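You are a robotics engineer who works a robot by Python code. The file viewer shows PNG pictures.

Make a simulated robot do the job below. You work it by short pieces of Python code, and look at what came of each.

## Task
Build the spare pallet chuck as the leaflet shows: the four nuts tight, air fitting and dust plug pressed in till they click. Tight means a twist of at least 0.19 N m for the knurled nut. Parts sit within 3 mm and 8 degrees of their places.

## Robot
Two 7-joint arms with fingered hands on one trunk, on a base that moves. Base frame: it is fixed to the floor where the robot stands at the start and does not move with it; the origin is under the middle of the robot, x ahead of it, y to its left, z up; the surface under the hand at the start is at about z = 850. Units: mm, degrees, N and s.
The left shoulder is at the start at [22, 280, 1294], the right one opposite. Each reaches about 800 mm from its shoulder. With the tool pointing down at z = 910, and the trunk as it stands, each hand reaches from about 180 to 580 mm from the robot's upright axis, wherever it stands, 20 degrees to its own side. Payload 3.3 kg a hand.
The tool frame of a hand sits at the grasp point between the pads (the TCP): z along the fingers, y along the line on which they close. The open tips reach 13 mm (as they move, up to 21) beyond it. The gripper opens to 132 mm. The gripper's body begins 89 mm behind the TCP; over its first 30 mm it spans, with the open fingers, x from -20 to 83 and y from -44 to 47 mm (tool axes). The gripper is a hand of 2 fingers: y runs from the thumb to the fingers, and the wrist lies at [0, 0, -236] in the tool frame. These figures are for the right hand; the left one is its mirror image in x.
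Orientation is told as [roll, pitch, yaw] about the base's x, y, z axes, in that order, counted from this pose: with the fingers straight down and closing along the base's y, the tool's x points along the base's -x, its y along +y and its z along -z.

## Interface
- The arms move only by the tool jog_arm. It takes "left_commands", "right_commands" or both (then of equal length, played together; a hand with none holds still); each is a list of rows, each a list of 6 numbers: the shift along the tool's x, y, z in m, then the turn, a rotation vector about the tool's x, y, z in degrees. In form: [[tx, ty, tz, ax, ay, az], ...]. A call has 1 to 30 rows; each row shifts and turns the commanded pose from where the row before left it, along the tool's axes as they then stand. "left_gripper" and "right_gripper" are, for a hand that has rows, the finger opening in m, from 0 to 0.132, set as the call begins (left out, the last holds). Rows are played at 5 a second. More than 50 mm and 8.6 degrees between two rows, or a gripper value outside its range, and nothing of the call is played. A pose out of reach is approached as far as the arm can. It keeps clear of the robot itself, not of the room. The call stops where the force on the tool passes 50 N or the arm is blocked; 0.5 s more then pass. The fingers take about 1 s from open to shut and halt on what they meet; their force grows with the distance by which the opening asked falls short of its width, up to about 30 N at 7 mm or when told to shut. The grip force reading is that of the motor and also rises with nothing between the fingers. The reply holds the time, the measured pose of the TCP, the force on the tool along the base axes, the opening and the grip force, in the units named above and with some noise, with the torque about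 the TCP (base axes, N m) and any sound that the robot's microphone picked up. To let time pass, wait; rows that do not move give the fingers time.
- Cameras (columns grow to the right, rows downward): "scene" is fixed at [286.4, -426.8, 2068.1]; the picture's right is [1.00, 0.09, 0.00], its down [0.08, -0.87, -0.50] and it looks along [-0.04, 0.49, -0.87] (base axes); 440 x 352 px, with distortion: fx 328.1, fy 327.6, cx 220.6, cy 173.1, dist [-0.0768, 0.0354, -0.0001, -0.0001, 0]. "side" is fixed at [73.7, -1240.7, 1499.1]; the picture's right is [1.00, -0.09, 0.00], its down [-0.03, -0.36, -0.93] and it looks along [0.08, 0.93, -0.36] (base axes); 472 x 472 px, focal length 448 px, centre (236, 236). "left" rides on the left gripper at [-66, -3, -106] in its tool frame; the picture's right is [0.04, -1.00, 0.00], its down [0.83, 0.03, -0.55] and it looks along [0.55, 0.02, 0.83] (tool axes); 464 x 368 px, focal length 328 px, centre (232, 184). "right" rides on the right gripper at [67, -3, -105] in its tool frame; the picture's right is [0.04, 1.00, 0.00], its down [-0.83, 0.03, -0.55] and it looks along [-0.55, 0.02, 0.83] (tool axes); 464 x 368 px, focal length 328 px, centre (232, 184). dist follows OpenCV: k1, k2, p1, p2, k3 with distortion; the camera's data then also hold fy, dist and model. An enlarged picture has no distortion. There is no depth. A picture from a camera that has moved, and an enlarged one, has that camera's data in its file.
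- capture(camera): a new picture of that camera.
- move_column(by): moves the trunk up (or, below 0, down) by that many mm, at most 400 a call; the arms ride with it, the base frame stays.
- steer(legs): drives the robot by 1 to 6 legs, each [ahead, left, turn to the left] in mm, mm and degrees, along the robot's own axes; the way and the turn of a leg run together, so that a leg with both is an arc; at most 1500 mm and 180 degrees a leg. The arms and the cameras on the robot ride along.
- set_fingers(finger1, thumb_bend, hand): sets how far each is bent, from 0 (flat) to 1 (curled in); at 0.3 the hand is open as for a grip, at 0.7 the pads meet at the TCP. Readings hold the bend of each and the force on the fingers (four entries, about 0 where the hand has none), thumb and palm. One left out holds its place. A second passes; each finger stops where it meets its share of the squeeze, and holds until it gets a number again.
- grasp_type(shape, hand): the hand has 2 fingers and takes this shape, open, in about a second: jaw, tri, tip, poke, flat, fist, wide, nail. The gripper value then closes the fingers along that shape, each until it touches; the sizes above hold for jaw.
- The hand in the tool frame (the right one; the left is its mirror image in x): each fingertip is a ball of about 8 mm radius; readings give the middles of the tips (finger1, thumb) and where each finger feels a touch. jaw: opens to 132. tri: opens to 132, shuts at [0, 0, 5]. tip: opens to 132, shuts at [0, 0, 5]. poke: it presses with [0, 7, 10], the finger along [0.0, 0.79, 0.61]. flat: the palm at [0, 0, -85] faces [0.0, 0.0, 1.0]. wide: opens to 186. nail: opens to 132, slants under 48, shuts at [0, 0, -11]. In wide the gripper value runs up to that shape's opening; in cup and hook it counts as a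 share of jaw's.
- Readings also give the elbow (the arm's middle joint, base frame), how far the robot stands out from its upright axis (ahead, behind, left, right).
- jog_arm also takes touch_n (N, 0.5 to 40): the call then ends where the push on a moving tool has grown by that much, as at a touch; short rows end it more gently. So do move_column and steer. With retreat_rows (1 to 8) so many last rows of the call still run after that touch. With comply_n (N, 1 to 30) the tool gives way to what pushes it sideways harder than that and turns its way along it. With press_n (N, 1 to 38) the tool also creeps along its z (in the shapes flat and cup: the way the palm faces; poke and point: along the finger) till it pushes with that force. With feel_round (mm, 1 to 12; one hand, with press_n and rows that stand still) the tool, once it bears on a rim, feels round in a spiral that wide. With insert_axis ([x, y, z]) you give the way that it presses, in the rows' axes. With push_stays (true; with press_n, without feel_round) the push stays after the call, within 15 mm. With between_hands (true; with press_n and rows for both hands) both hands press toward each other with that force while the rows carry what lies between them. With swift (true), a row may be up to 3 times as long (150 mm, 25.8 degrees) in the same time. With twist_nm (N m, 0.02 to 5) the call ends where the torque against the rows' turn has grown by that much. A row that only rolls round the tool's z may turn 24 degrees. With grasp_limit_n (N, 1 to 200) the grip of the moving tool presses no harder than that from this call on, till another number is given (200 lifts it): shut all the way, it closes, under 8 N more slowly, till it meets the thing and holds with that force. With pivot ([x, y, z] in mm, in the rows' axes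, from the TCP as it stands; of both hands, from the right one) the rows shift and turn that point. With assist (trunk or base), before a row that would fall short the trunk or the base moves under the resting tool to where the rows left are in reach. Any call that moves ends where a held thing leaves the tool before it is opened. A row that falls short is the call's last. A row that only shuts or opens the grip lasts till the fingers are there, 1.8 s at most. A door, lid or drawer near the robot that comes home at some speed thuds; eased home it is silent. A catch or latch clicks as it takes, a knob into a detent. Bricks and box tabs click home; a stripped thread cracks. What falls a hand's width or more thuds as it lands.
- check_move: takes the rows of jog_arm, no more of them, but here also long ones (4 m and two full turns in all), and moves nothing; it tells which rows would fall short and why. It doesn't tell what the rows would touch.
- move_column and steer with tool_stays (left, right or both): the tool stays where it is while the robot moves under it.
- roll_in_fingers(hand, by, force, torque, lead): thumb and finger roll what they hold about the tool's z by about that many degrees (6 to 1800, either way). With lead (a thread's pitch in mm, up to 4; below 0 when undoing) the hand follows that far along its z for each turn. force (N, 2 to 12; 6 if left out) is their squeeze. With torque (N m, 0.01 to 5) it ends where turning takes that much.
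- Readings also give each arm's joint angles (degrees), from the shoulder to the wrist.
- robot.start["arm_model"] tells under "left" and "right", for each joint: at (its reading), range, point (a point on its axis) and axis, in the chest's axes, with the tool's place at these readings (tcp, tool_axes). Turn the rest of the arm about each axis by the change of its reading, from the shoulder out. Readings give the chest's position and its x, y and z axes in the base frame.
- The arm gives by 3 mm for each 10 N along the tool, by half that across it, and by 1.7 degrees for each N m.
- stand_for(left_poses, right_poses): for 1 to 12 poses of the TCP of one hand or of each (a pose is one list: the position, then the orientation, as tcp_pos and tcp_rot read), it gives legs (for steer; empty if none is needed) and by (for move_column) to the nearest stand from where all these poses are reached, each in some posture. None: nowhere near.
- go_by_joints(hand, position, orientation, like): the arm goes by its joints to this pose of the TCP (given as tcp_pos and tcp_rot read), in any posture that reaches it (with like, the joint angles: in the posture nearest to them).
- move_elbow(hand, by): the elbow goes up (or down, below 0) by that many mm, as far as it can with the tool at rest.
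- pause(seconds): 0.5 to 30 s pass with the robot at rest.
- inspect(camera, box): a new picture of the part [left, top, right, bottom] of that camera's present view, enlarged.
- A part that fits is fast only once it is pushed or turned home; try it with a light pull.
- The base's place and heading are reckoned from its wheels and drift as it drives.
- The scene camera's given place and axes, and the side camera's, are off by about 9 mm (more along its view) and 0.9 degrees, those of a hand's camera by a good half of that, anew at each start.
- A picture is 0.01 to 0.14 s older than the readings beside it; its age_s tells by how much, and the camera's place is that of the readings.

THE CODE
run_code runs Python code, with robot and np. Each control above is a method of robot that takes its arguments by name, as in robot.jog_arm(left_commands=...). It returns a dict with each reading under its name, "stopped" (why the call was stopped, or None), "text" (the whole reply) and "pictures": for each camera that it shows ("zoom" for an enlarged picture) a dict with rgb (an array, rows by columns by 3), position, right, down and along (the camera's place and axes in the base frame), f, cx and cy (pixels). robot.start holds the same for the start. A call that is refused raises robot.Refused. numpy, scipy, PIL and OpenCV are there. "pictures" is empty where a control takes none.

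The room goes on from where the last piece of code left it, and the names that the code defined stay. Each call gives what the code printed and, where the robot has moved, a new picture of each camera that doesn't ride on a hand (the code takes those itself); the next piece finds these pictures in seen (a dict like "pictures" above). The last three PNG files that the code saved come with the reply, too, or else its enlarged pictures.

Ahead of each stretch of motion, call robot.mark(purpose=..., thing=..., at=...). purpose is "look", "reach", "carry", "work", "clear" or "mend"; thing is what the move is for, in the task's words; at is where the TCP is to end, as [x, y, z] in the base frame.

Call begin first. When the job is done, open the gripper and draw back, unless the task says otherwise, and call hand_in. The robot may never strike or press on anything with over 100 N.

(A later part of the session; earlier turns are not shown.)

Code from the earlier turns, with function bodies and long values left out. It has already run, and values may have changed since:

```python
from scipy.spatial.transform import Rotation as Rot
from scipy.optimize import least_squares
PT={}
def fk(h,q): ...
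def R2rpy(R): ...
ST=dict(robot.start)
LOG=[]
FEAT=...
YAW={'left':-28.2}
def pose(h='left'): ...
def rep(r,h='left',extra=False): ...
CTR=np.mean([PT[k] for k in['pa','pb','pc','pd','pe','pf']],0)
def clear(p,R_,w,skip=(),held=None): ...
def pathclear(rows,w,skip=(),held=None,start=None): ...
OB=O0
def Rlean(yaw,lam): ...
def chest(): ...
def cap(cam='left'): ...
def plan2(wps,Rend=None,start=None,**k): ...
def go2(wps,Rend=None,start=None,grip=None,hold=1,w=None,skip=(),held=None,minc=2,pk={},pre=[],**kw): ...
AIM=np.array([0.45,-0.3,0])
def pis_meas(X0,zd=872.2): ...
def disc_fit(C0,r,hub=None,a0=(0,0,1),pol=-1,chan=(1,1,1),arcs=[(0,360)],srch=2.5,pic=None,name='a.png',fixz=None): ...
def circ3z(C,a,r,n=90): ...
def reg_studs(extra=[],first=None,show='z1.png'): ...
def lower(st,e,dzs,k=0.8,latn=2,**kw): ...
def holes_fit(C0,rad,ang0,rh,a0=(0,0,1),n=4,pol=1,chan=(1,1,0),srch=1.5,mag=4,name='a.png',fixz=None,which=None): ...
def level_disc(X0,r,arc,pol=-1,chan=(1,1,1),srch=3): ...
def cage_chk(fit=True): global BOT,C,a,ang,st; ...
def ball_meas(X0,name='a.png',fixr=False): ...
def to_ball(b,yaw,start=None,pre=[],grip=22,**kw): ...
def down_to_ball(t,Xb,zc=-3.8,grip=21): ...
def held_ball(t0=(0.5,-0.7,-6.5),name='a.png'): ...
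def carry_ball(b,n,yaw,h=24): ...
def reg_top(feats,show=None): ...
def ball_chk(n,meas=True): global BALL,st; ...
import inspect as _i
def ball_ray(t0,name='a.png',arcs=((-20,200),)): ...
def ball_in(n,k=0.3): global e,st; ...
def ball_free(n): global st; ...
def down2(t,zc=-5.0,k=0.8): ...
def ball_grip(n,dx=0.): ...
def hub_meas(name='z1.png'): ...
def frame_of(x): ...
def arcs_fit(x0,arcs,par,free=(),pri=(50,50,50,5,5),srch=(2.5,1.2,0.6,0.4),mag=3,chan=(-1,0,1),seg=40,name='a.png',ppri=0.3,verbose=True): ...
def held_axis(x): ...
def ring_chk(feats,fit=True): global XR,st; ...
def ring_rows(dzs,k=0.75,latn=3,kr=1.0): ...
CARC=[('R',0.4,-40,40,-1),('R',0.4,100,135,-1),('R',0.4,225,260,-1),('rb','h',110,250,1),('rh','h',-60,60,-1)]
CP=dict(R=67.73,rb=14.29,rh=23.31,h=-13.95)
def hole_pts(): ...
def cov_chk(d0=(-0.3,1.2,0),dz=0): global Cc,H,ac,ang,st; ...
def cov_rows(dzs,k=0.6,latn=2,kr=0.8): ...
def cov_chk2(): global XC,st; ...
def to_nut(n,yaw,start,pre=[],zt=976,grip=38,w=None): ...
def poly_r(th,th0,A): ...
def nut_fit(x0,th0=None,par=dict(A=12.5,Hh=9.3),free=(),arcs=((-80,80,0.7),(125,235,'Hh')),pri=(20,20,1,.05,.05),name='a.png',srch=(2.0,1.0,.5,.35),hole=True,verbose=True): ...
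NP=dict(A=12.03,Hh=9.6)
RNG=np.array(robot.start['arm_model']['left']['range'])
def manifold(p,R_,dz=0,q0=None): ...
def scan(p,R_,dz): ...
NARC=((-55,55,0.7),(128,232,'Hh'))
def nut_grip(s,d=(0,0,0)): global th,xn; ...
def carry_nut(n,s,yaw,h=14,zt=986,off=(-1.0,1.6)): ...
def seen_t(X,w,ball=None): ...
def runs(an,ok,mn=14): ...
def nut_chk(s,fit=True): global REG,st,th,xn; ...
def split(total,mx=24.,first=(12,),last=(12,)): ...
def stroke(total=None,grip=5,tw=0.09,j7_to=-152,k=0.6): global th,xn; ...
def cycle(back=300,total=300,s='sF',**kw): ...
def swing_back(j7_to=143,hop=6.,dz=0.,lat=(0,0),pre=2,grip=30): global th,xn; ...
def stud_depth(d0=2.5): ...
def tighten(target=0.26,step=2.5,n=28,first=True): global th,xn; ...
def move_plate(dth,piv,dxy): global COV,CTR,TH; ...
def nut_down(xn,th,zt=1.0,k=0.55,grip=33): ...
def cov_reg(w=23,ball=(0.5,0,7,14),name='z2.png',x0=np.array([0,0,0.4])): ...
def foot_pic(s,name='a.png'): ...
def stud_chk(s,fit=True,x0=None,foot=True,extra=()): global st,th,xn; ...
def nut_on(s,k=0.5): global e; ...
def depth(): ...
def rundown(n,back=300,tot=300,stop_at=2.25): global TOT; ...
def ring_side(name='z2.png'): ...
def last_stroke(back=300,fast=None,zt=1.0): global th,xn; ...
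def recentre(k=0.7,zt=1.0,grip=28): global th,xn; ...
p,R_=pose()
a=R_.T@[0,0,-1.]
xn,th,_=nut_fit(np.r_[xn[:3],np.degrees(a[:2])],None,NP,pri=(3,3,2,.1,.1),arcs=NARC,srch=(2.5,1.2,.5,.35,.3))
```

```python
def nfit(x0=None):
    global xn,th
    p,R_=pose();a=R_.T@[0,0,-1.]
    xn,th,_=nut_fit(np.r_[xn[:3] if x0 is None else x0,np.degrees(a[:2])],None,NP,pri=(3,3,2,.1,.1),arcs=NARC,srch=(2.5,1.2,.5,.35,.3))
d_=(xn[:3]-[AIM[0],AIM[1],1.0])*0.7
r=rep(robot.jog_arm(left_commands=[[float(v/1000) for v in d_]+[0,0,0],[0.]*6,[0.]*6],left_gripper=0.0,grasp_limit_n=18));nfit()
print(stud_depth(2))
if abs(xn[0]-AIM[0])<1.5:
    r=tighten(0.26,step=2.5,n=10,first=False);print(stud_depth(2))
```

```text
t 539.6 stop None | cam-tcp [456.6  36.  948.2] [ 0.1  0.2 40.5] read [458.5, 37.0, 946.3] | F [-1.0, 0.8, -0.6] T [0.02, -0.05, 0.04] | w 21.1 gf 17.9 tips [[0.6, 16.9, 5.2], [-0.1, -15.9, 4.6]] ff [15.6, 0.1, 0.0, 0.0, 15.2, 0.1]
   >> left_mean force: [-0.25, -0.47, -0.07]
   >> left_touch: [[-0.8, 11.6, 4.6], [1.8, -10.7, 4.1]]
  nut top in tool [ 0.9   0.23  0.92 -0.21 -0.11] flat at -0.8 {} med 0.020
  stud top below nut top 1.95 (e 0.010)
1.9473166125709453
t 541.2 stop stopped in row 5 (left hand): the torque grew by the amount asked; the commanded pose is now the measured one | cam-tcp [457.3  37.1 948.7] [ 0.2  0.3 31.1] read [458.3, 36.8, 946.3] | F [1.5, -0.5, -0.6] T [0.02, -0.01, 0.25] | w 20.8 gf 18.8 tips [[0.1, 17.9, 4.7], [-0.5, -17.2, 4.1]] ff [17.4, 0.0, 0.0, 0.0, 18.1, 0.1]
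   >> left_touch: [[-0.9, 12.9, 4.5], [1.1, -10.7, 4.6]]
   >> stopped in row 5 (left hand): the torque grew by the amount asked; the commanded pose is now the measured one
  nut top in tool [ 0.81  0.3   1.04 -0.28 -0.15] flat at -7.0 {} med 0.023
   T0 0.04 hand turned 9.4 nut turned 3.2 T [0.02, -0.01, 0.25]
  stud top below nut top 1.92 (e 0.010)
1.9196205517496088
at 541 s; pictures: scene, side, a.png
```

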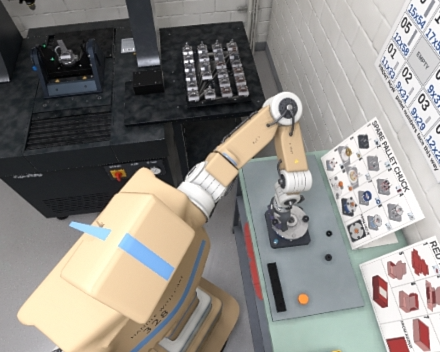

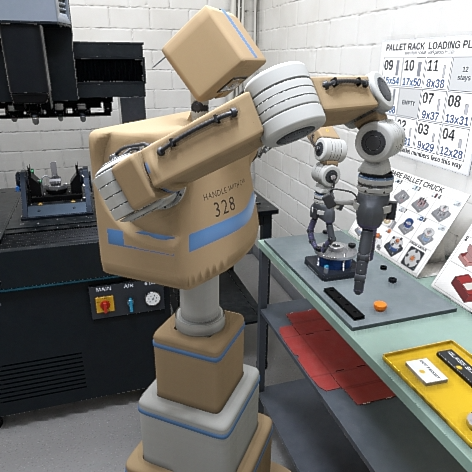

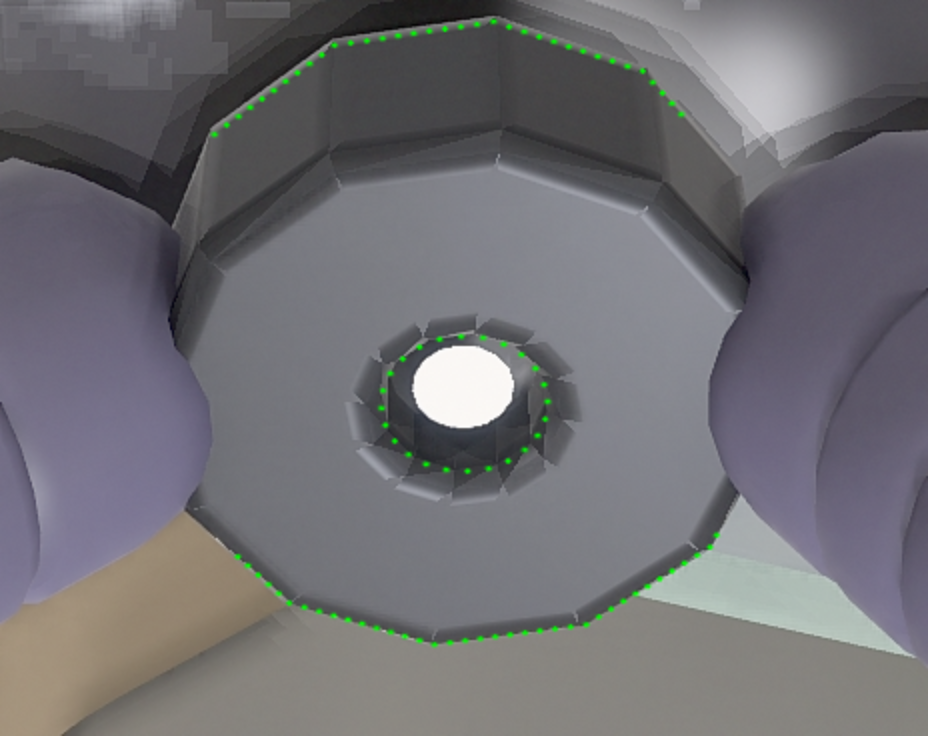

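```python
OB['on_sN']=(PT['sN'][:2].copy(),12.5,948.3)
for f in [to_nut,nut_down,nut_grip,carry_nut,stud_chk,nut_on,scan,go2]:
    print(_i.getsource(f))
print(OB);print(PT);print(YAW,ST['left_joint angles'])
```

```text
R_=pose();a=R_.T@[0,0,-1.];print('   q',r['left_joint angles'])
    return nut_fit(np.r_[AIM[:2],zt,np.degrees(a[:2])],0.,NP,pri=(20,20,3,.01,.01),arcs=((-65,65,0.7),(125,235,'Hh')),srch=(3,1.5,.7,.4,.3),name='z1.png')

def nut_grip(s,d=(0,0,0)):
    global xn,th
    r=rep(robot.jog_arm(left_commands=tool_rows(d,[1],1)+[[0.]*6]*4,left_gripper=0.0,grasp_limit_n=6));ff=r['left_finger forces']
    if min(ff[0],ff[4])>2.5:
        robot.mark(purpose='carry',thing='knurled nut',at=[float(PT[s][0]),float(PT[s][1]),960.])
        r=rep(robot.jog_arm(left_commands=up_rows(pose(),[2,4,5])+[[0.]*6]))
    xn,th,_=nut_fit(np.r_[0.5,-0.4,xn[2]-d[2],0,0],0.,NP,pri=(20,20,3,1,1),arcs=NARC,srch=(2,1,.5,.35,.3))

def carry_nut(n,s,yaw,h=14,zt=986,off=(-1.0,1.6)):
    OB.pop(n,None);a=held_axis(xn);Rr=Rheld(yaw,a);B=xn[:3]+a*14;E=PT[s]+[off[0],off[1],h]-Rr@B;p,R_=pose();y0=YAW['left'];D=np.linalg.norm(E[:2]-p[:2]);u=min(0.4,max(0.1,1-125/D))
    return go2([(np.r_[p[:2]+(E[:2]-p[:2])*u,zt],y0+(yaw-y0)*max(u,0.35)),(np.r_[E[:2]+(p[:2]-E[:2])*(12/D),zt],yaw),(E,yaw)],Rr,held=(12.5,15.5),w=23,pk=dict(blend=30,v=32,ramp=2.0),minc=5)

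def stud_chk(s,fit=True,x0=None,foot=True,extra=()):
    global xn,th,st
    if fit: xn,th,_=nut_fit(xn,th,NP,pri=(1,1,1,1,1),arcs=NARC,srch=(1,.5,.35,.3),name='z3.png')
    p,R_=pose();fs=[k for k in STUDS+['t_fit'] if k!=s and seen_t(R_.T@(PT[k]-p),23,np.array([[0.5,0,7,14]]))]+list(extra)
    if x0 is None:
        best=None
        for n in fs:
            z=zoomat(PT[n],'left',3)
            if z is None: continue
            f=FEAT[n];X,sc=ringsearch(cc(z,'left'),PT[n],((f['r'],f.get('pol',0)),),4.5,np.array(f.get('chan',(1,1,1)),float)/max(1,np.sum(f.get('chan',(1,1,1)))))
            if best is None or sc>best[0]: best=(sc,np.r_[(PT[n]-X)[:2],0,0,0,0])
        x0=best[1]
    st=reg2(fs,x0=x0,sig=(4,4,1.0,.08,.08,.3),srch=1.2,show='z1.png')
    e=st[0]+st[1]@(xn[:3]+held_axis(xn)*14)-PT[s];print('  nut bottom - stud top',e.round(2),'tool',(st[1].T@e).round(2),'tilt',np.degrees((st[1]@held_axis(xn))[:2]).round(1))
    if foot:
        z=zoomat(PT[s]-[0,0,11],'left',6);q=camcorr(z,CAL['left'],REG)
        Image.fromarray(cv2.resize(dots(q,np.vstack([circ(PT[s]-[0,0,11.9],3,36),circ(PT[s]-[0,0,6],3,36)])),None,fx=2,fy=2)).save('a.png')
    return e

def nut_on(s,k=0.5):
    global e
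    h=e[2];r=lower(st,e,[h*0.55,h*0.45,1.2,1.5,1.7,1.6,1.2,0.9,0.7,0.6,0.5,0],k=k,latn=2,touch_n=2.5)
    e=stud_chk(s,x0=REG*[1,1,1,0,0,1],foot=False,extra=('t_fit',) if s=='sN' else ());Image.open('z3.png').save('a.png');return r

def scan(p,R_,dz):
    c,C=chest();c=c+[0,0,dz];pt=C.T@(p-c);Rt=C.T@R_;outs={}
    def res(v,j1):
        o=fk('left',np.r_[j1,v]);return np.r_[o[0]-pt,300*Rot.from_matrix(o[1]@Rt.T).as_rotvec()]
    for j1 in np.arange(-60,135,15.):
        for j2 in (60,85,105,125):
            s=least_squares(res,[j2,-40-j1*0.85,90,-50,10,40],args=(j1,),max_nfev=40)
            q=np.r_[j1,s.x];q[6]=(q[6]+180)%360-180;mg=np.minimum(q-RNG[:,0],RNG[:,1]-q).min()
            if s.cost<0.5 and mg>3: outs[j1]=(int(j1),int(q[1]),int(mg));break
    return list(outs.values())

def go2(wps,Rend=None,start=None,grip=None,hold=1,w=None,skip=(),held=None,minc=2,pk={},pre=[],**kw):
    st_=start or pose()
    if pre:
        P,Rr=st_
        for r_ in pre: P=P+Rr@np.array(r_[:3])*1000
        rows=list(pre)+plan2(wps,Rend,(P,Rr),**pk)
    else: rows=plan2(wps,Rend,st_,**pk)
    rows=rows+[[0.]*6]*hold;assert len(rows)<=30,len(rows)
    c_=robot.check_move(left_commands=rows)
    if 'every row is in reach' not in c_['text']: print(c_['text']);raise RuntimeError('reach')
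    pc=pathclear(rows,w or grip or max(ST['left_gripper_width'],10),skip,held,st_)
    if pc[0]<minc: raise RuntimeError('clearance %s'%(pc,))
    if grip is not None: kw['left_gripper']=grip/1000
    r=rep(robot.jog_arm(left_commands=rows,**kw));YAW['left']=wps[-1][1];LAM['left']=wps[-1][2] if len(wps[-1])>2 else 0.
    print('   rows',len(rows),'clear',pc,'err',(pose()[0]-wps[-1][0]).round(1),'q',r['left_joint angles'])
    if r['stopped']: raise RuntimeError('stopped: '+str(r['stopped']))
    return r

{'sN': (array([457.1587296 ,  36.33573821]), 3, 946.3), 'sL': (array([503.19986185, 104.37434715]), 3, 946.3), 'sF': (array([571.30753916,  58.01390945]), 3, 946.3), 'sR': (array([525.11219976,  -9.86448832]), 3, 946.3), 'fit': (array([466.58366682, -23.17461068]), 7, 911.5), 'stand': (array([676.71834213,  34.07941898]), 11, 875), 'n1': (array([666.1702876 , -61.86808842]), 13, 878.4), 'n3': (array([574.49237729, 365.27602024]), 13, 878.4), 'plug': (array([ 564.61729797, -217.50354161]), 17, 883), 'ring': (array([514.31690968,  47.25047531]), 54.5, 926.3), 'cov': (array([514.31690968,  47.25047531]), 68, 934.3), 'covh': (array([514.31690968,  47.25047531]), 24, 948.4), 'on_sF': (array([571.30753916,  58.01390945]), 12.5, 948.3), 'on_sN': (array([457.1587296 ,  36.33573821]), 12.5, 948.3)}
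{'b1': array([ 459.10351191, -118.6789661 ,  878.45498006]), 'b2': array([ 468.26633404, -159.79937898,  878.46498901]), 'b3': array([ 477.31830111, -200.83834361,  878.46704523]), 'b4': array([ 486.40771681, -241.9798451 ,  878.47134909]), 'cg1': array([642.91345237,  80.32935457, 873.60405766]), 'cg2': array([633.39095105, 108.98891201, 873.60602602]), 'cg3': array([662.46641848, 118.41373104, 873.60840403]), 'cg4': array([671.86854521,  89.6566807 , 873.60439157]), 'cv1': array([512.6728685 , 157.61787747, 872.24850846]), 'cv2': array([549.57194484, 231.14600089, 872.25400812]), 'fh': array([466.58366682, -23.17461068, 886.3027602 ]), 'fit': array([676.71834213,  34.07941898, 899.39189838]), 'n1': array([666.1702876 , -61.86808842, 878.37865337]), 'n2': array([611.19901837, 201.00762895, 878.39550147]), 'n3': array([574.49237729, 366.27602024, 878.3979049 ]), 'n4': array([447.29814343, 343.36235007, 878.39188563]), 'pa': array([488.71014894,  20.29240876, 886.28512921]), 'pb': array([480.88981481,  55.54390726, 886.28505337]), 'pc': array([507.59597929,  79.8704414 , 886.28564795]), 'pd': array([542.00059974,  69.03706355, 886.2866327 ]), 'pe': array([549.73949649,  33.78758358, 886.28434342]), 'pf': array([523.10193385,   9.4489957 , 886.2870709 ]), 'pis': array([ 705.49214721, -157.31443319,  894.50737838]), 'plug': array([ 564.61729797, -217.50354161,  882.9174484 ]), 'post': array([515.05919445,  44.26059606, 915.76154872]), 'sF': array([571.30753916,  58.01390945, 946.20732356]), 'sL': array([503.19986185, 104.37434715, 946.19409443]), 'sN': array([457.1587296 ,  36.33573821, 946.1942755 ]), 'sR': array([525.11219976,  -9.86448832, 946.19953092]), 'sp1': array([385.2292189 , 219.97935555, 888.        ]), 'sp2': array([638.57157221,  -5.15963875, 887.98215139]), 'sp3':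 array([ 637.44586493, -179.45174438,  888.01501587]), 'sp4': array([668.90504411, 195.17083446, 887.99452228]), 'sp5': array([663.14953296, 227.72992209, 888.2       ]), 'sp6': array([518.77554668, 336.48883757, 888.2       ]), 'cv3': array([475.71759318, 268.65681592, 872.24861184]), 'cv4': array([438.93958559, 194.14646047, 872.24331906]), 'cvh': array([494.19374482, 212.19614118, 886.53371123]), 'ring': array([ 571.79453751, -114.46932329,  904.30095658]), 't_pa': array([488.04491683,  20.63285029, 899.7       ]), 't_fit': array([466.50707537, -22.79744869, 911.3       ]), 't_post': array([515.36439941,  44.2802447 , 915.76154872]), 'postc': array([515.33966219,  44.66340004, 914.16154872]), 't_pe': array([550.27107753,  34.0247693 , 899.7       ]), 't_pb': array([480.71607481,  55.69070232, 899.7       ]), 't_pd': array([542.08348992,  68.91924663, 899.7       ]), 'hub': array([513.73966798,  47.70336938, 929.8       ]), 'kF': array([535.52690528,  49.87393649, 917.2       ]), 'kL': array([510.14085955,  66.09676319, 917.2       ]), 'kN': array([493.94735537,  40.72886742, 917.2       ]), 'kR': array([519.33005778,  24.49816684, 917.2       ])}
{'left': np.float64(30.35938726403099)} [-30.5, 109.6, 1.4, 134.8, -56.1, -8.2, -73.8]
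at 541 s; pictures: none, as the robot has not moved
```

```python
for nm,P,yaw in [('n3',np.r_[PT['n3'][:2],880],60),('n1',np.r_[PT['n1'][:2],880],0),('plug',np.r_[PT['plug'][:2],884],0),('sL',np.r_[PT['sL'][:2],948],60),('sR',np.r_[PT['sR'][:2],948],60),('hub',np.r_[CTR[:2],955],0)]:
    for dz in (0,16,-40,-70):
        print(nm,dz,scan(P,Rlean(yaw,0),dz))
```

```text
n3 0 [(60, 70, 14)]
n3 16 [(60, 71, 6)]
n3 -40 [(30, 71, 3), (75, 72, 8)]
n3 -70 [(-60, 104, 6), (30, 72, 6), (75, 69, 6)]
n1 0 [(75, 41, 8), (90, 39, 20)]
n1 16 [(75, 39, 12), (90, 37, 13)]
n1 -40 [(90, 43, 13)]
n1 -70 [(90, 44, 5), (105, 40, 10)]
plug 0 [(75, 27, 3), (90, 24, 22)]
plug 16 [(75, 26, 7), (90, 22, 22)]
plug -40 [(90, 28, 11), (105, 20, 9)]
plug -70 [(90, 29, 3), (105, 24, 19)]
sL 0 [(-30, 128, 18), (-15, 109, 25), (0, 99, 17), (15, 95, 11), (30, 93, 9), (45, 93, 7), (60, 92, 6), (75, 92, 5), (90, 92, 4), (105, 92, 3)]
sL 16 [(-60, 87, 6), (-45, 140, 6), (-30, 120, 26), (-15, 102, 26), (0, 95, 16), (15, 93, 13), (30, 92, 11), (45, 92, 10), (60, 91, 9), (75, 91, 9), (90, 91, 8), (105, 92, 7), (120, 92, 6)]
sL -40 [(-30, 143, 3), (-15, 125, 21), (0, 109, 22), (15, 100, 8)]
sL -70 [(-15, 136, 10), (0, 117, 21), (15, 104, 7)]
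sR 0 [(-60, 116, 6), (90, 70, 4), (105, 68, 11), (120, 63, 3)]
sR 16 [(-60, 119, 6), (90, 70, 8), (105, 67, 16)]
sR -40 [(-60, 111, 6), (-45, 120, 21), (120, 68, 9)]
sR -70 [(-45, 115, 12)]
hub 0 [(-60, 99, 6), (-45, 104, 16), (105, 81, 5), (120, 80, 9)]
hub 16 [(-60, 101, 6), (-45, 108, 21), (75, 81, 3), (90, 81, 6), (105, 80, 10), (120, 78, 7)]
hub -40 [(-30, 105, 12)]
hub -70 []
at 541 s; pictures: none, as the robot has not moved
```

```python
p,R_=pose();print(p,YAW)
def try_path(wps,pre,show=False,**pk):
    P,Rr=pose()
    for r_ in pre: P=P+Rr@np.array(r_[:3])*1000
    k=dict(blend=25,v=36,ramp=1.5);k.update(pk)
    rows=list(pre)+plan2(wps,None,(P,Rr),**k)+[[0.]*6]
    if len(rows)>30: return 'too long %d'%len(rows),rows
    return robot.check_move(left_commands=rows)['text'],rows
pre=[[0.]*6]*2
y0=YAW['left'];yaw=150
E=np.r_[PT['n3'][:2],901]
for via in [None,(450,200),(450,300),(480,340),(500,104),(540,100),(420,250)]:
  for zt in (978,1010):
    w=[(np.r_[p[:2],zt-5],y0)]
    if via is not None: w.append((np.r_[via,zt],y0+(yaw-y0)*0.5))
    w+=[(np.r_[E[:2]+[-20,-60],zt-10],y0+(yaw-y0)*0.8),(np.r_[E[:2],935],yaw),(E,yaw),(E-[0,0,21],yaw)]
    t,rows=try_path(w,pre);print(via,zt,len(rows),t[:260].replace('\n',' | '))
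```

```text
[457.33671846  37.06296178 948.73381844] {'left': np.float64(30.35938726403099)}
None 978 23 left hand would fall short: row 20, 21, 22 (row 20: joint 1 at its end (1 is at the shoulder); short by 5.0 mm and 1.0 degrees; another posture of the arm reaches the last pose; with assist the robot looks for a place from which the rows are in reach) | left fin
None 1010 24 left hand would fall short: row 21, 22, 23 (row 21: joint 1 at its end (1 is at the shoulder); short by 4.0 mm and 1.0 degrees; another posture of the arm reaches the last pose; with assist the robot looks for a place from which the rows are in reach) | left fin
(450, 200) 978 23 left hand would fall short: row 20, 21, 22 (row 20: joint 1 at its end (1 is at the shoulder); short by 5.0 mm and 1.0 degrees; another posture of the arm reaches the last pose; with assist the robot looks for a place from which the rows are in reach) | left fin
(450, 200) 1010 24 left hand would fall short: row 21, 22, 23 (row 21: joint 1 at its end (1 is at the shoulder); short by 4.0 mm and 1.0 degrees; another posture of the arm reaches the last pose; with assist the robot looks for a place from which the rows are in reach) | left fin
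(450, 300) 978 23 left hand would fall short: row 20, 21, 22 (row 20: joint 1 at its end (1 is at the shoulder); short by 5.0 mm and 1.0 degrees; another posture of the arm reaches the last pose; with assist the robot looks for a place from which the rows are in reach) | left fin
(450, 300) 1010 24 left hand would fall short: row 21, 22, 23 (row 21: joint 1 at its end (1 is at the shoulder); short by 4.0 mm and 1.0 degrees; another posture of the arm reaches the last pose; with assist the robot looks for a place from which the rows are in reach) | left fin
(480, 340) 978 23 left hand would fall short: row 20, 21, 22 (row 20: joint 1 at its end (1 is at the shoulder); short by 5.0 mm and 1.0 degrees; another posture of the arm reaches the last pose; with assist the robot looks for a place from which the rows are in reach) | left fin
(480, 340) 1010 24 left hand would fall short: row 22, 23 (row 22: joint 1 at its end (1 is at the shoulder); short by 26.0 mm and 0.0 degrees; another posture of the arm reaches the last pose; with assist the robot looks for a place from which the rows are in reach) | left finger
(500, 104) 978 24 left hand would fall short: row 21, 22, 23 (row 21: joint 1 at its end (1 is at the shoulder); short by 4.0 mm and 1.0 degrees; another posture of the arm reaches the last pose; with assist the robot looks for a place from which the rows are in reach) | left fin
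(500, 104) 1010 24 left hand would fall short: row 22, 23 (row 22: joint 1 at its end (1 is at the shoulder); short by 29.0 mm and 0.0 degrees; another posture of the arm reaches the last pose; with assist the robot looks for a place from which the rows are in reach) | left finger
(540, 100) 978 23 left hand would fall short: row 20, 21, 22 (row 20: joint 1 at its end (1 is at the shoulder); short by 4.0 mm and 1.0 degrees; another posture of the arm reaches the last pose; with assist the robot looks for a place from which the rows are in reach) | left fin
(540, 100) 1010 24 left hand would fall short: row 22, 23 (row 22: joint 1 at its end (1 is at the shoulder); short by 29.0 mm and 0.0 degrees; another posture of the arm reaches the last pose; with assist the robot looks for a place from which the rows are in reach) | left finger
(420, 250) 978 23 left hand would fall short: row 20, 21, 22 (row 20: joint 1 at its end (1 is at the shoulder); short by 5.0 mm and 1.0 degrees; another posture of the arm reaches the last pose; with assist the robot looks for a place from which the rows are in reach) | left fin
(420, 250) 1010 24 left hand would fall short: row 21, 22, 23 (row 21: joint 1 at its end (1 is at the shoulder); short by 4.0 mm and 1.0 degrees; another posture of the arm reaches the last pose; with assist the robot looks for a place from which the rows are in reach) | left fin
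at 541 s; pictures: scene, side
```

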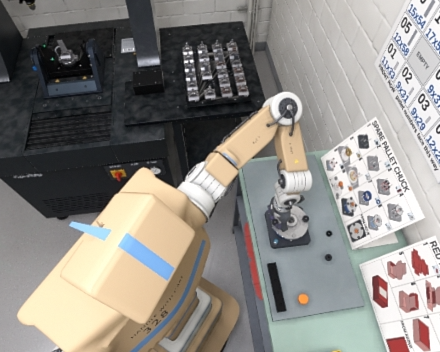

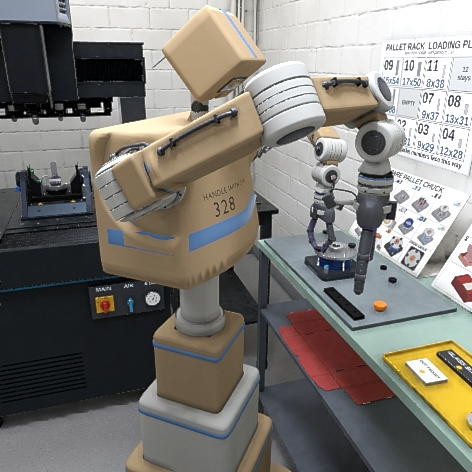

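```python
def ik(p,R_,q0,dz=0,fix=True):
    c,C=chest();c=c+[0,0,dz];pt=C.T@(p-c);Rt=C.T@R_;q0=np.array(q0,float)
    def res(v):
        o=fk('left',v);return np.r_[o[0]-pt,300*Rot.from_matrix(o[1]@Rt.T).as_rotvec(),(v[0]-q0[0])*(1 if fix else 0.02),0.002*(v-q0)]
    s=least_squares(res,q0);return s.x,np.linalg.norm(s.fun[:6]),np.minimum(s.x-RNG[:,0],RNG[:,1]-s.x).min()
def jpath(qa,qb,n=11,w=38):
    c,C=chest()
    for u in np.linspace(0,1,n):
        o=fk('left',qa+(qb-qa)*u);P=c+C@o[0];Rr=C@o[1];print('  %.1f'%u,P.round(0),'tilt %.0f'%np.degrees(np.arccos(-Rr[2,2])),'yaw %.0f'%R2rpy(Rr)[2],'clear',clear(P,Rr,w,(),None))
qn=np.array(ST['left_joint angles'])
qa,e_,m_=ik(np.r_[p[:2],1000],Rlean(30,0),qn,fix=False);print(qa.round(0),e_,m_)
for z_ in (950,901,880):
  for j1 in (52,56,60,64,68,72):
    qb,e_,m_=ik(np.r_[PT['n3'][:2],z_],Rlean(180,0),[j1,70,-90,100,-60,0,60]);print(z_,qb.round(0),round(e_,2),round(m_))
qb,e_,m_=ik(np.r_[PT['n3'][:2],950],Rlean(200,0),[60,70,-90,100,-60,0,60]);jpath(qa,qb)
```

```text
[-30.  96.  28. 138. -84.   2. -71.] 0.00019021460904301602 -0.3191637737072739
950 [ 55.  81. -54.  20. -82.  -3. -36.] 21.28 2
950 [ 59.  81. -62.  21. -82.   1. -34.] 20.71 2
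950 [ 63.  81. -70.  21. -81.   5. -33.] 20.04 3
950 [ 68.  80. -79.  20. -80.   9. -32.] 19.17 4
950 [  68.   67. -140.    3.  -58.   67.  -10.] 0.0 1
950 [  72.   68. -140.    7.  -59.   63.  -11.] 0.0 5
901 [  52.   64. -130.    0.  -42.   68.    5.] 0.0 -2
901 [  56.   66. -130.    5.  -44.   64.    2.] 0.0 3
901 [  60.   68. -130.   10.  -45.   60.    1.] 0.0 8
901 [  64.   70. -132.   15.  -45.   57.    2.] 0.0 13
901 [  68.   71. -135.   20.  -44.   55.    3.] 0.0 12
901 [  72.   73. -139.   24.  -42.   53.    6.] 0.0 8
880 [  52.   66. -128.    8.  -36.   62.   10.] 0.0 6
880 [  56.   68. -130.   13.  -36.   59.   10.] 0.0 11
880 [  60.   70. -132.   18.  -35.   56.   11.] 0.0 15
880 [  64.   72. -137.   23.  -32.   54.   14.] 0.0 10
880 [  68.   73. -142.   26.  -28.   53.   18.] 0.0 5
880 [  72.   74. -148.   29.  -24.   53.   22.] 0.0 -1
  0.0 [ 457.   37. 1000.] tilt 1 yaw 30 clear (41.0, 'on_sN')
  0.1 [494.  57. 997.] tilt 1 yaw 49 clear (36.8, 'covh')
  0.2 [526.  83. 993.] tilt 2 yaw 68 clear (34.1, 'sL')
  0.3 [552. 114. 986.] tilt 3 yaw 86 clear (32.6, 'sL')
  0.4 [570. 148. 977.] tilt 4 yaw 103 clear (40.8, 'cov')
  0.5 [582. 183. 967.] tilt 4 yaw 121 clear (60.2, 'cov')
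  0.6 [588. 219. 957.] tilt 4 yaw 137 clear (83.7, 'plate')
  0.7 [589. 254. 948.] tilt 4 yaw 153 clear (93.1, 'n3')
  0.8 [585. 289. 943.] tilt 3 yaw 169 clear (63.0, 'n3')
  0.9 [576. 323. 943.] tilt 2 yaw -175 clear (51.7, 'n3')
  1.0 [564. 357. 949.] tilt 3 yaw -160 clear (59.7, 'n3')
at 541 s; pictures: none, as the robot has not moved
```

```python
for j1 in (-15,0,30,60,90):
    qb,e_,m_=ik(np.r_[PT['sL'][:2],950],Rlean(250,0),[j1,93,-35-j1,125,-70,0,140]);print('sL',qb.round(0),round(e_,2),round(m_))
V=np.array([505,165,975.])
qa,e_,m_=ik(V,Rlean(100,0),[-20,105,-10,120,-70,0,0],fix=False);print('via',qa.round(0),e_,m_)
for z_ in (925,915):
    qb,e_,m_=ik(np.r_[PT['n3'][:2],z_],Rlean(225,0),[64,70,-132,15,-45,57,50]);print(qb.round(0),e_,m_)
jpath(qa,qb)
print(RNG)
print([l[:80] for l in LOG if 'joints' in l.split('\n')[0]][:3])
t,rows=try_path([(np.r_[p[:2],973],YAW['left']),(V,100)],pre);print(len(rows),t,pathclear(rows[4:],30,(),None,(p+[0,0,20],R_)))
```

```text
sL [-15. 111. -19. 119. -50.   2. 126.] 0.0 25
sL [  0. 100. -21. 117. -66.  -1. 123.] 0.0 18
sL [ 30.  94. -45. 117. -75.  -4. 121.] 0.0 9
sL [ 60.  93. -72. 116. -78.  -4. 121.] 0.0 6
sL [  90.   93. -101.  116.  -80.   -5.  120.] 0.0 4
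via [-19. 130. -42. 115. -19.  14. -27.] 0.00021725672975810608 17.172209644349607
[  64.   67. -134.    6.  -52.   63.   40.] 8.712024356795981e-05 4.466474785762605
[  64.   68. -133.   10.  -50.   60.   42.] 7.143635801949602e-05 7.808603737722425
  0.0 [505. 165. 975.] tilt 1 yaw 100 clear (54.0, 'cov')
  0.1 [513. 230. 972.] tilt 2 yaw 118 clear (99, None)
  0.2 [503. 285. 959.] tilt 1 yaw 136 clear (94.2, 'n3')
  0.3 [484. 327. 939.] tilt 1 yaw 152 clear (78.4, 'n3')
  0.4 [464. 355. 916.] tilt 3 yaw 167 clear (89.7, 'n3')
  0.5 [449. 372. 893.] tilt 6 yaw 180 clear (99, None)
  0.6 [444. 380. 875.] tilt 8 yaw -169 clear (99, None)
  0.7 [453. 382. 865.] tilt 8 yaw -159 clear (80.9, 'n3')
  0.8 [479. 381. 866.] tilt 8 yaw -150 clear (51.8, 'n3')
  0.9 [520. 376. 882.] tilt 5 yaw -142 clear (16.9, 'n3')
  1.0 [574. 366. 915.] tilt 1 yaw -135 clear (26.5, 'n3')
[[ -66.  170.]
 [ -23.  147.]
 [-147.  147.]
 [   2.  144.]
 [ -84.   84.]
 [-115.  115.]
 [-172.  172.]]
[]
15 every row is in reach
left fingertips at the last pose, as now bent (base frame): [[488.0, 162.0, 967.0], [523.0, 168.0, 969.0]] (9.1, 'covh', 2)
at 541 s; pictures: scene, side
```

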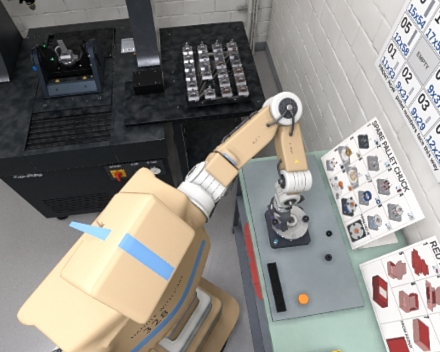

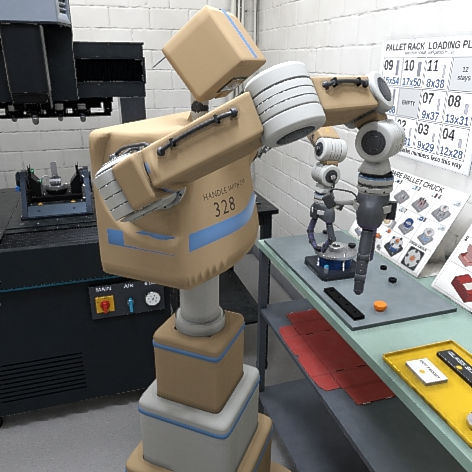

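```python
p,R_=pose();y0=YAW['left'];yaw=180;Rg=Rlean(yaw,0);E=np.r_[PT['n3'][:2],951]-Rg@AIM
w=[(np.r_[p[:2],980],y0),(np.r_[p[:2]+(E[:2]-p[:2])*0.8,980],y0+(yaw-y0)*0.85),(E,yaw)]
t,rows=try_path(w,[[0.]*6]*2,blend=20);print(len(rows),t)
P,Rr=pose()
for i,r_ in enumerate(rows):
    P=P+Rr@np.array(r_[:3])*1000;Rr=Rr@Rot.from_rotvec(np.radians(r_[3:])).as_matrix();print(i,P.round(0),R2rpy(Rr).round(0),clear(P,Rr,32,('on_sN',),None))
```

```text
26 every row is in reach
left fingertips at the last pose, as now bent (base frame): [[577.0, 347.0, 943.0], [578.0, 382.0, 944.0]]
0 [457.  37. 949.] [ 0.  0. 31.] (1.7, 'cov')
1 [457.  37. 949.] [ 0.  0. 31.] (1.7, 'cov')
2 [457.  37. 960.] [ 0.  0. 31.] (13.2, 'cov')
3 [461.  48. 979.] [ 0.  0. 37.] (24.1, 'covh')
4 [467.  63. 980.] [ 0.  0. 44.] (19.8, 'covh')
5 [472.  78. 980.] [ 0.  0. 51.] (19.2, 'covh')
6 [477.  93. 980.] [ 0.  0. 58.] (21.9, 'covh')
7 [482. 108. 980.] [ 0.  0. 65.] (21.1, 'sL')
8 [488. 123. 980.] [ 0.  0. 72.] (22.7, 'sL')
9 [493. 138. 980.] [ 0.  0. 80.] (32.8, 'sL')
10 [498. 153. 980.] [ 0.  0. 87.] (46.6, 'cov')
11 [504. 167. 980.] [ 0. -0. 94.] (60.1, 'cov')
12 [509. 182. 980.] [  0.  -0. 101.] (69.4, 'cov')
13 [514. 197. 980.] [  0.  -0. 108.] (78.7, 'cov')
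14 [519. 212. 980.] [  0.  -0. 115.] (88.7, 'cov')
15 [525. 227. 980.] [  0.  -0. 122.] (99, None)
16 [530. 242. 980.] [  0.  -0. 130.] (99, None)
17 [535. 257. 980.] [  0.  -0. 137.] (99, None)
18 [541. 272. 980.] [  0.  -0. 144.] (99, None)
19 [546. 287. 980.] [  0.  -0. 151.] (99, None)
20 [552. 303. 977.] [  0.  -0. 158.] (90.5, 'n3')
21 [559. 323. 970.] [  0.  -0. 165.] (79.1, 'n3')
22 [566. 344. 961.] [  0.  -0. 173.] (69.4, 'n3')
23 [572. 361. 953.] [  0.  -0. 178.] (62.5, 'n3')
24 [574. 366. 951.] [  0.   0. 180.] (60.6, 'n3')
25 [574. 366. 951.] [  0.   0. 180.] (60.6, 'n3')
at 541 s; pictures: scene, side
```

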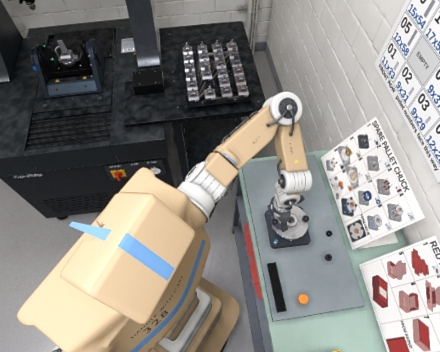

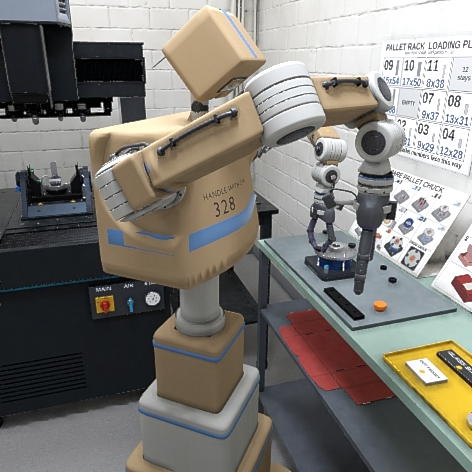

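```python
robot.mark(purpose='reach',thing='knurled nut',at=[float(E[0]),float(E[1]),878.])
r=rep(robot.jog_arm(left_commands=rows,left_gripper=0.038));YAW['left']=yaw;print(r['left_joint angles'],r['chest position'],r['stopped'])
p,R_=pose();a=R_.T@[0,0,-1.];t=R_.T@(PT['n3']-p);print(t)
xn,th,_=nut_fit(np.r_[t,np.degrees(a[:2])],None,NP,pri=(20,20,2,.01,.01),srch=(3,1.5,.7,.4,.3))
print(p+R_@xn[:3])
```

```text
t 548.3 stop None | cam-tcp [576.1 363.6 950.4] [  0.   -0.  179.6] read [577.5, 366.4, 948.2] | F [0.1, 0.7, 0.6] T [0.02, -0.01, 0.0] | w 38.9 gf 0.0 tips [[0.0, 26.5, 4.8], [0.0, -27.7, 3.6]] ff [0.0, 0.0, 0.0, 0.0, 0.0, 0.1]
[-57.8, 104.2, -4.9, 41.6, -41.1, 48.6, 9.2] [77.2, -252.2, 1298.6] None
[-1.5886282  -2.69385218 71.97561611]
  nut top in tool [-2.2  -2.8  72.96  0.02 -0.03] flat at -3.1 {} med 0.038
[573.87804322 366.3889855  877.41489697]
at 548 s; pictures: scene, side, a.png
```

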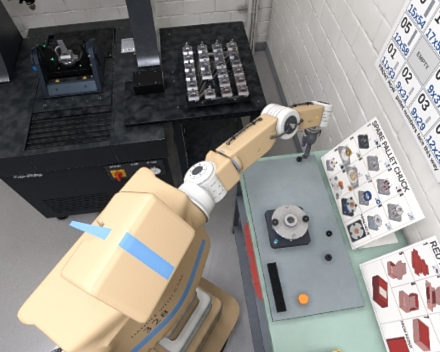

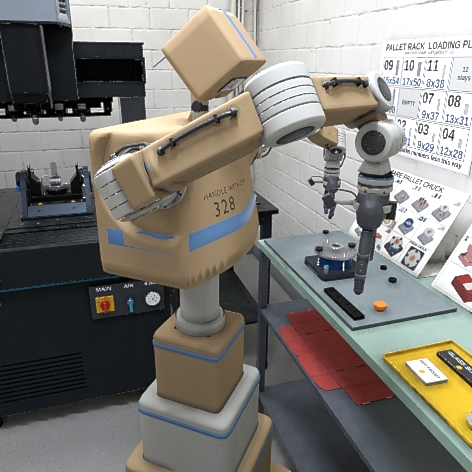

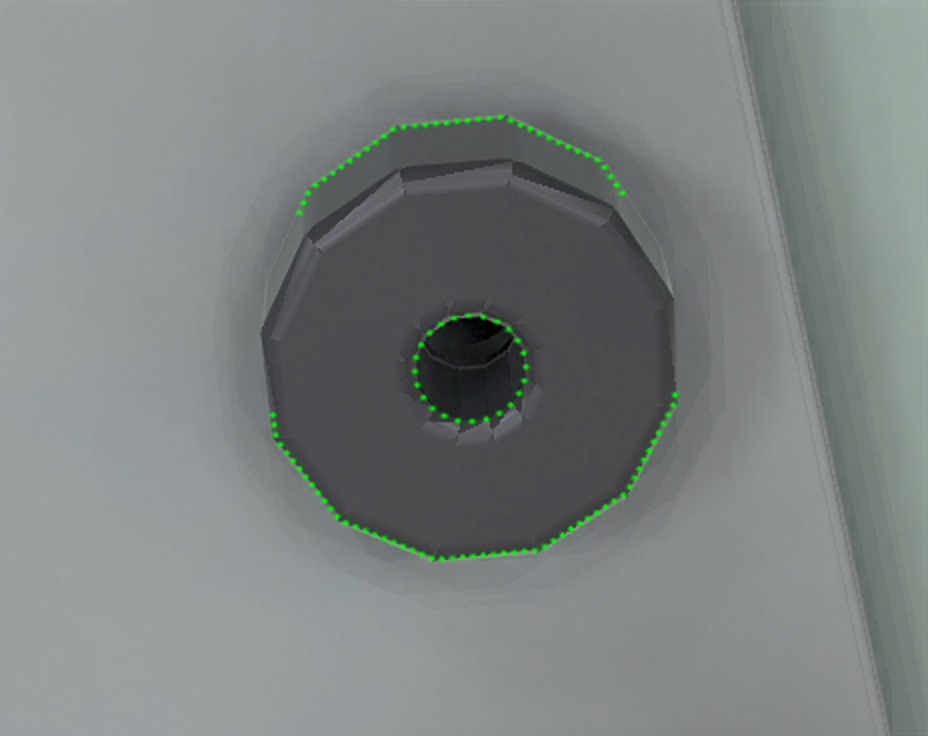

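```python
r=rep(robot.move_column(by=-52));print(r['left_joint angles'],r['chest position'],r['stopped'])
p,R_=pose();a=R_.T@[0,0,-1.];t=R_.T@(np.r_[573.9,366.4,877.8]-p);print(t)
xn,th,_=nut_fit(np.r_[t,np.degrees(a[:2])],None,NP,pri=(20,20,2,.01,.01),srch=(3,1.5,.7,.4,.3))
print(p+R_@xn[:3])
```

```text
t 549.5 stop None | cam-tcp [575.8 363.4 898.3] [  0.    0.  179.4] read [576.7, 365.9, 895.5] | F [0.1, 0.2, -0.5] T [-0.06, 0.01, 0.01] | w 38.9 gf 0.0 tips [[0.0, 26.5, 4.8], [0.0, -27.7, 3.6]] ff [0.0, 0.0, 0.1, 0.0, 0.1, 0.0]
[-49.5, 105.8, -19.7, 46.9, -29.4, 49.7, 19.1] [78.4, -252.0, 1246.7] None
[-1.93924148 -2.97218557 20.54434361]
  nut top in tool [-2.22 -3.02 21.35 -0.04 -0.04] flat at -3.0 {} med 0.024
[573.62448581 366.44510009 876.99648844]
at 550 s; pictures: scene, side, a.png
```

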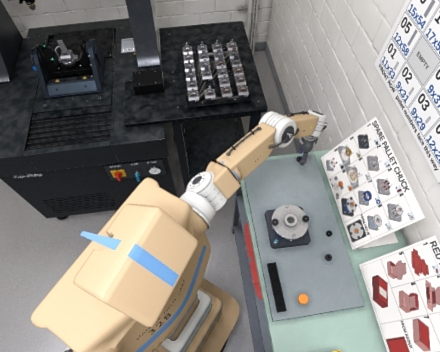

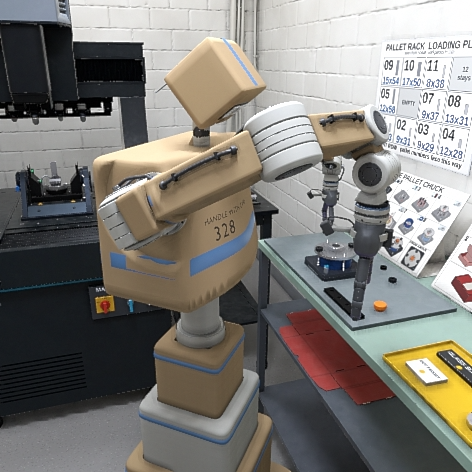

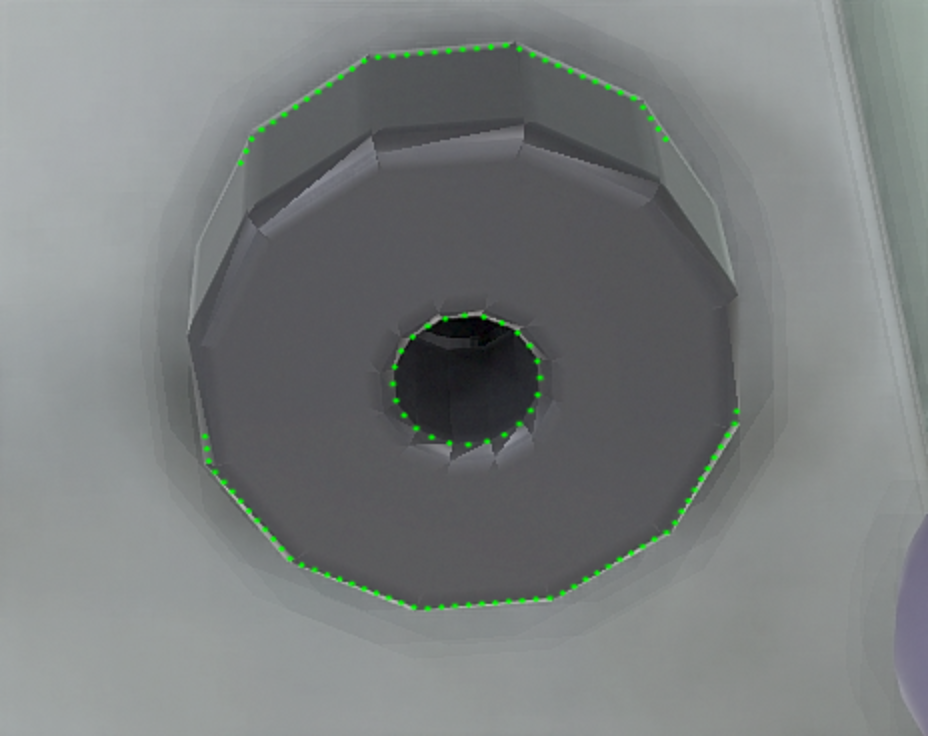

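```python
xn,th,_=nut_down(xn,th,zt=1.8,k=0.7)
```

```text
t 550.6 stop None | cam-tcp [572.9 366.  879.3] [   0.1   -0.  -177.3] read [574.3, 368.0, 876.8] | F [0.3, 0.2, -0.2] T [-0.01, 0.02, -0.01] | w 32.8 gf 0.2 tips [[-0.4, 24.3, 4.8], [0.3, -24.8, 4.8]] ff [0.0, 0.0, 0.0, 0.0, 0.0, 0.1]
   q [-58.5, 104.5, -13.8, 45.4, -24.7, 49.4, 25.1]
  nut top in tool [ 1.34 -0.62  0.73  0.01 -0.08] flat at 0.4 {} med 0.019
at 551 s; pictures: scene, side, z1.png
```

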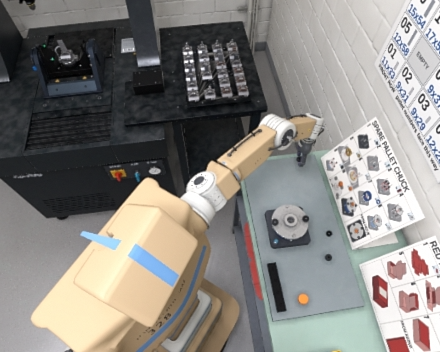

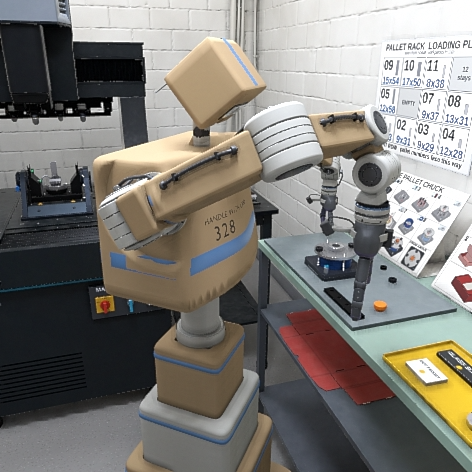

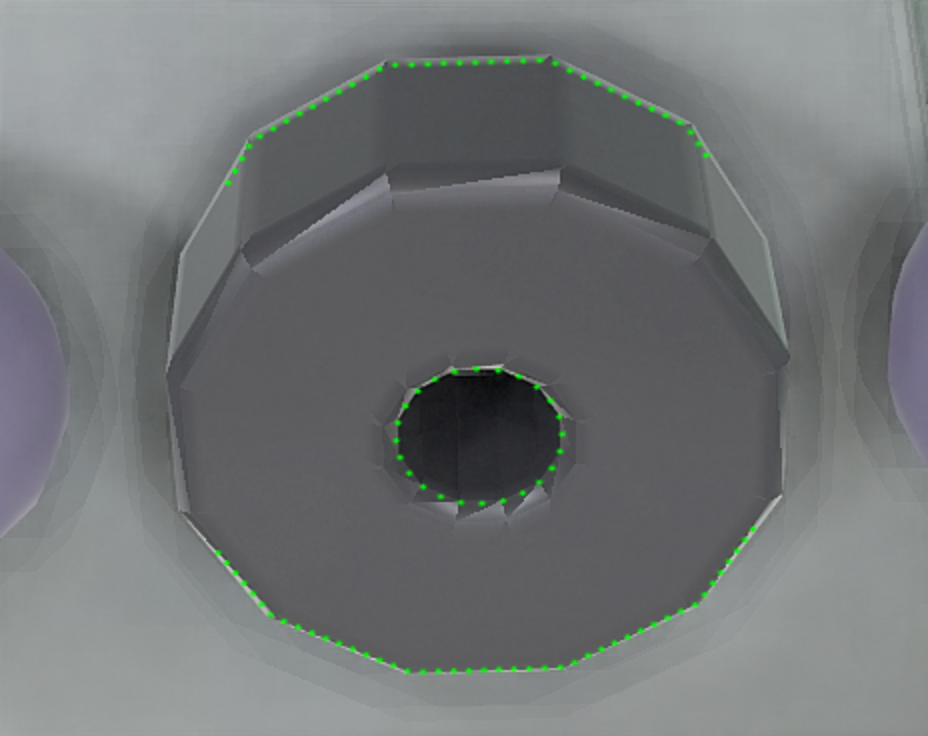

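```python
nut_grip('sL',d=(0.45,-0.15,-0.5));print(YAW,ST['left_joint angles'])
```

```text
t 552.4 stop None | cam-tcp [574.4 366.3 879.2] [   0.     0.1 -177.4] read [575.6, 367.9, 876.4] | F [-0.2, 0.6, 0.1] T [-0.02, 0.01, 0.01] | w 20.8 gf 5.5 tips [[0.4, 18.2, 4.8], [-0.4, -17.9, 4.9]] ff [5.2, 0.0, 0.0, 0.1, 5.2, 0.1]
   >> left_mean force: [0.17, -0.23, 0.03]
   >> left_touch: [[-0.6, 13.0, 5.0], [0.9, -11.8, 5.4]]
t 553.4 stop None | cam-tcp [575.2 365.  891. ] [   0.2    0.  -177.3] read [575.4, 366.1, 888.8] | F [-0.1, 0.2, -0.8] T [-0.01, -0.03, 0.0] | w 20.8 gf 6.1 tips [[0.4, 18.2, 4.8], [-0.4, -17.9, 4.9]] ff [5.1, 0.1, 0.0, 0.0, 5.1, 0.0]
   >> left_touch: [[-0.7, 13.0, 5.0], [0.4, -11.7, 4.4]]
  nut top in tool [ 0.54  0.43  0.76 -0.01 -0.05] flat at 4.4 {} med 0.017
{'left': np.float64(183.02723024902363)} [-52.7, 105.0, -17.1, 46.2, -28.3, 49.4, 22.6]
at 553 s; pictures: scene, side, a.png
```

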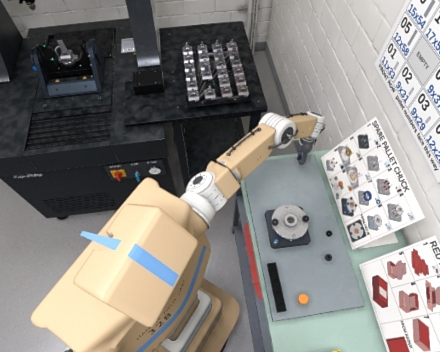

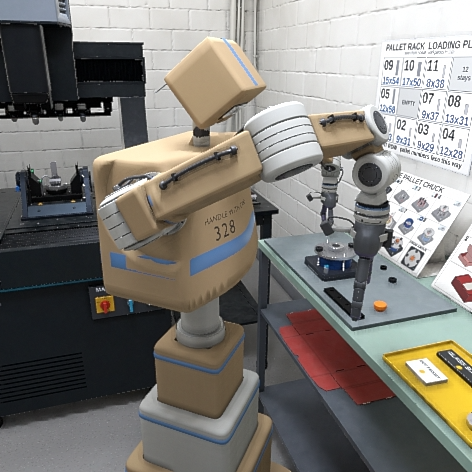

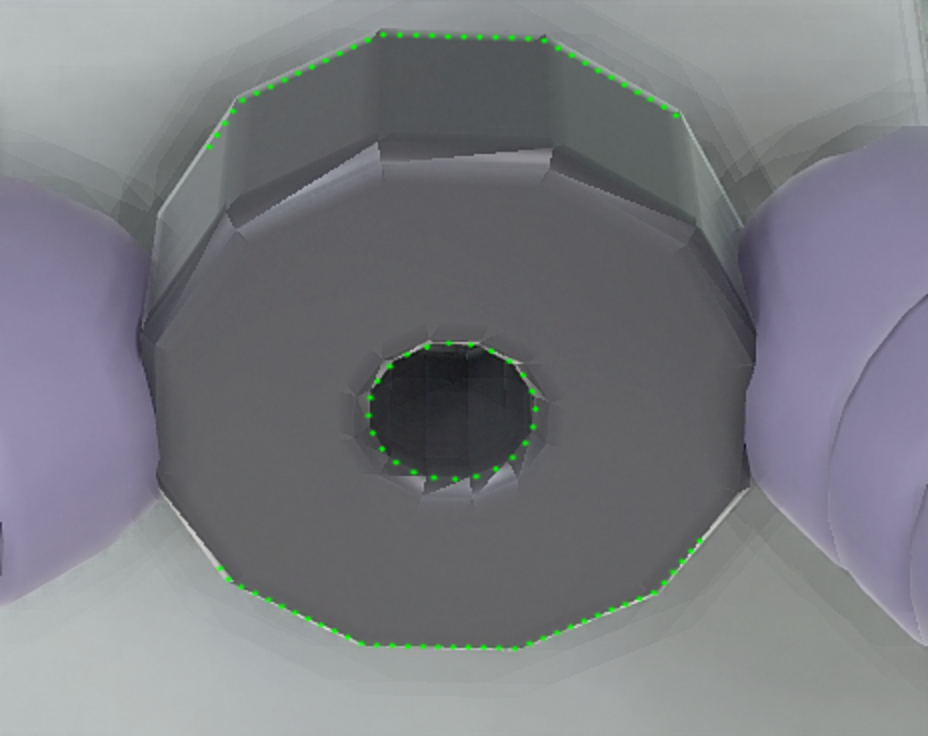

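```python
print(FEAT['sR'],FEAT['t_fit'],CP,CARC)
for yaw in (100,115,130,145,160,240,262):
    Rr=Rlean(yaw,0)
    for h in (14,2.5):
        P=PT['sL']+[0,0,h+15]
        print(yaw,h,[(k,bool(seen_t(Rr.T@(PT[k]-P),23,np.array([[0.5,0,7,14]])))) for k in ['sN','sF','sR','t_fit']])
```

```text
{'r': 2.0, 'srch': 0.9, 'pol': -1} {'r': np.float64(6.5295253881632345), 'srch': 1.0, 'pol': -1, 'chan': (-1, 0.5, 0.5)} {'R': 67.73, 'rb': 14.29, 'rh': 23.31, 'h': -13.95} [('R', 0.4, -40, 40, -1), ('R', 0.4, 100, 135, -1), ('R', 0.4, 225, 260, -1), ('rb', 'h', 110, 250, 1), ('rh', 'h', -60, 60, -1)]
100 14 [('sN', False), ('sF', False), ('sR', True), ('t_fit', True)]
100 2.5 [('sN', False), ('sF', False), ('sR', True), ('t_fit', True)]
115 14 [('sN', False), ('sF', True), ('sR', True), ('t_fit', False)]
115 2.5 [('sN', False), ('sF', True), ('sR', True), ('t_fit', False)]
130 14 [('sN', True), ('sF', True), ('sR', True), ('t_fit', False)]
130 2.5 [('sN', True), ('sF', True), ('sR', True), ('t_fit', False)]
145 14 [('sN', True), ('sF', True), ('sR', False), ('t_fit', True)]
145 2.5 [('sN', True), ('sF', True), ('sR', False), ('t_fit', True)]
160 14 [('sN', True), ('sF', True), ('sR', False), ('t_fit', False)]
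160 2.5 [('sN', True), ('sF', True), ('sR', False), ('t_fit', False)]
240 14 [('sN', False), ('sF', True), ('sR', False), ('t_fit', False)]
240 2.5 [('sN', False), ('sF', True), ('sR', False), ('t_fit', False)]
262 14 [('sN', False), ('sF', True), ('sR', False), ('t_fit', False)]
262 2.5 [('sN', False), ('sF', True), ('sR', False), ('t_fit', False)]
at 553 s; pictures: none, as the robot has not moved
```

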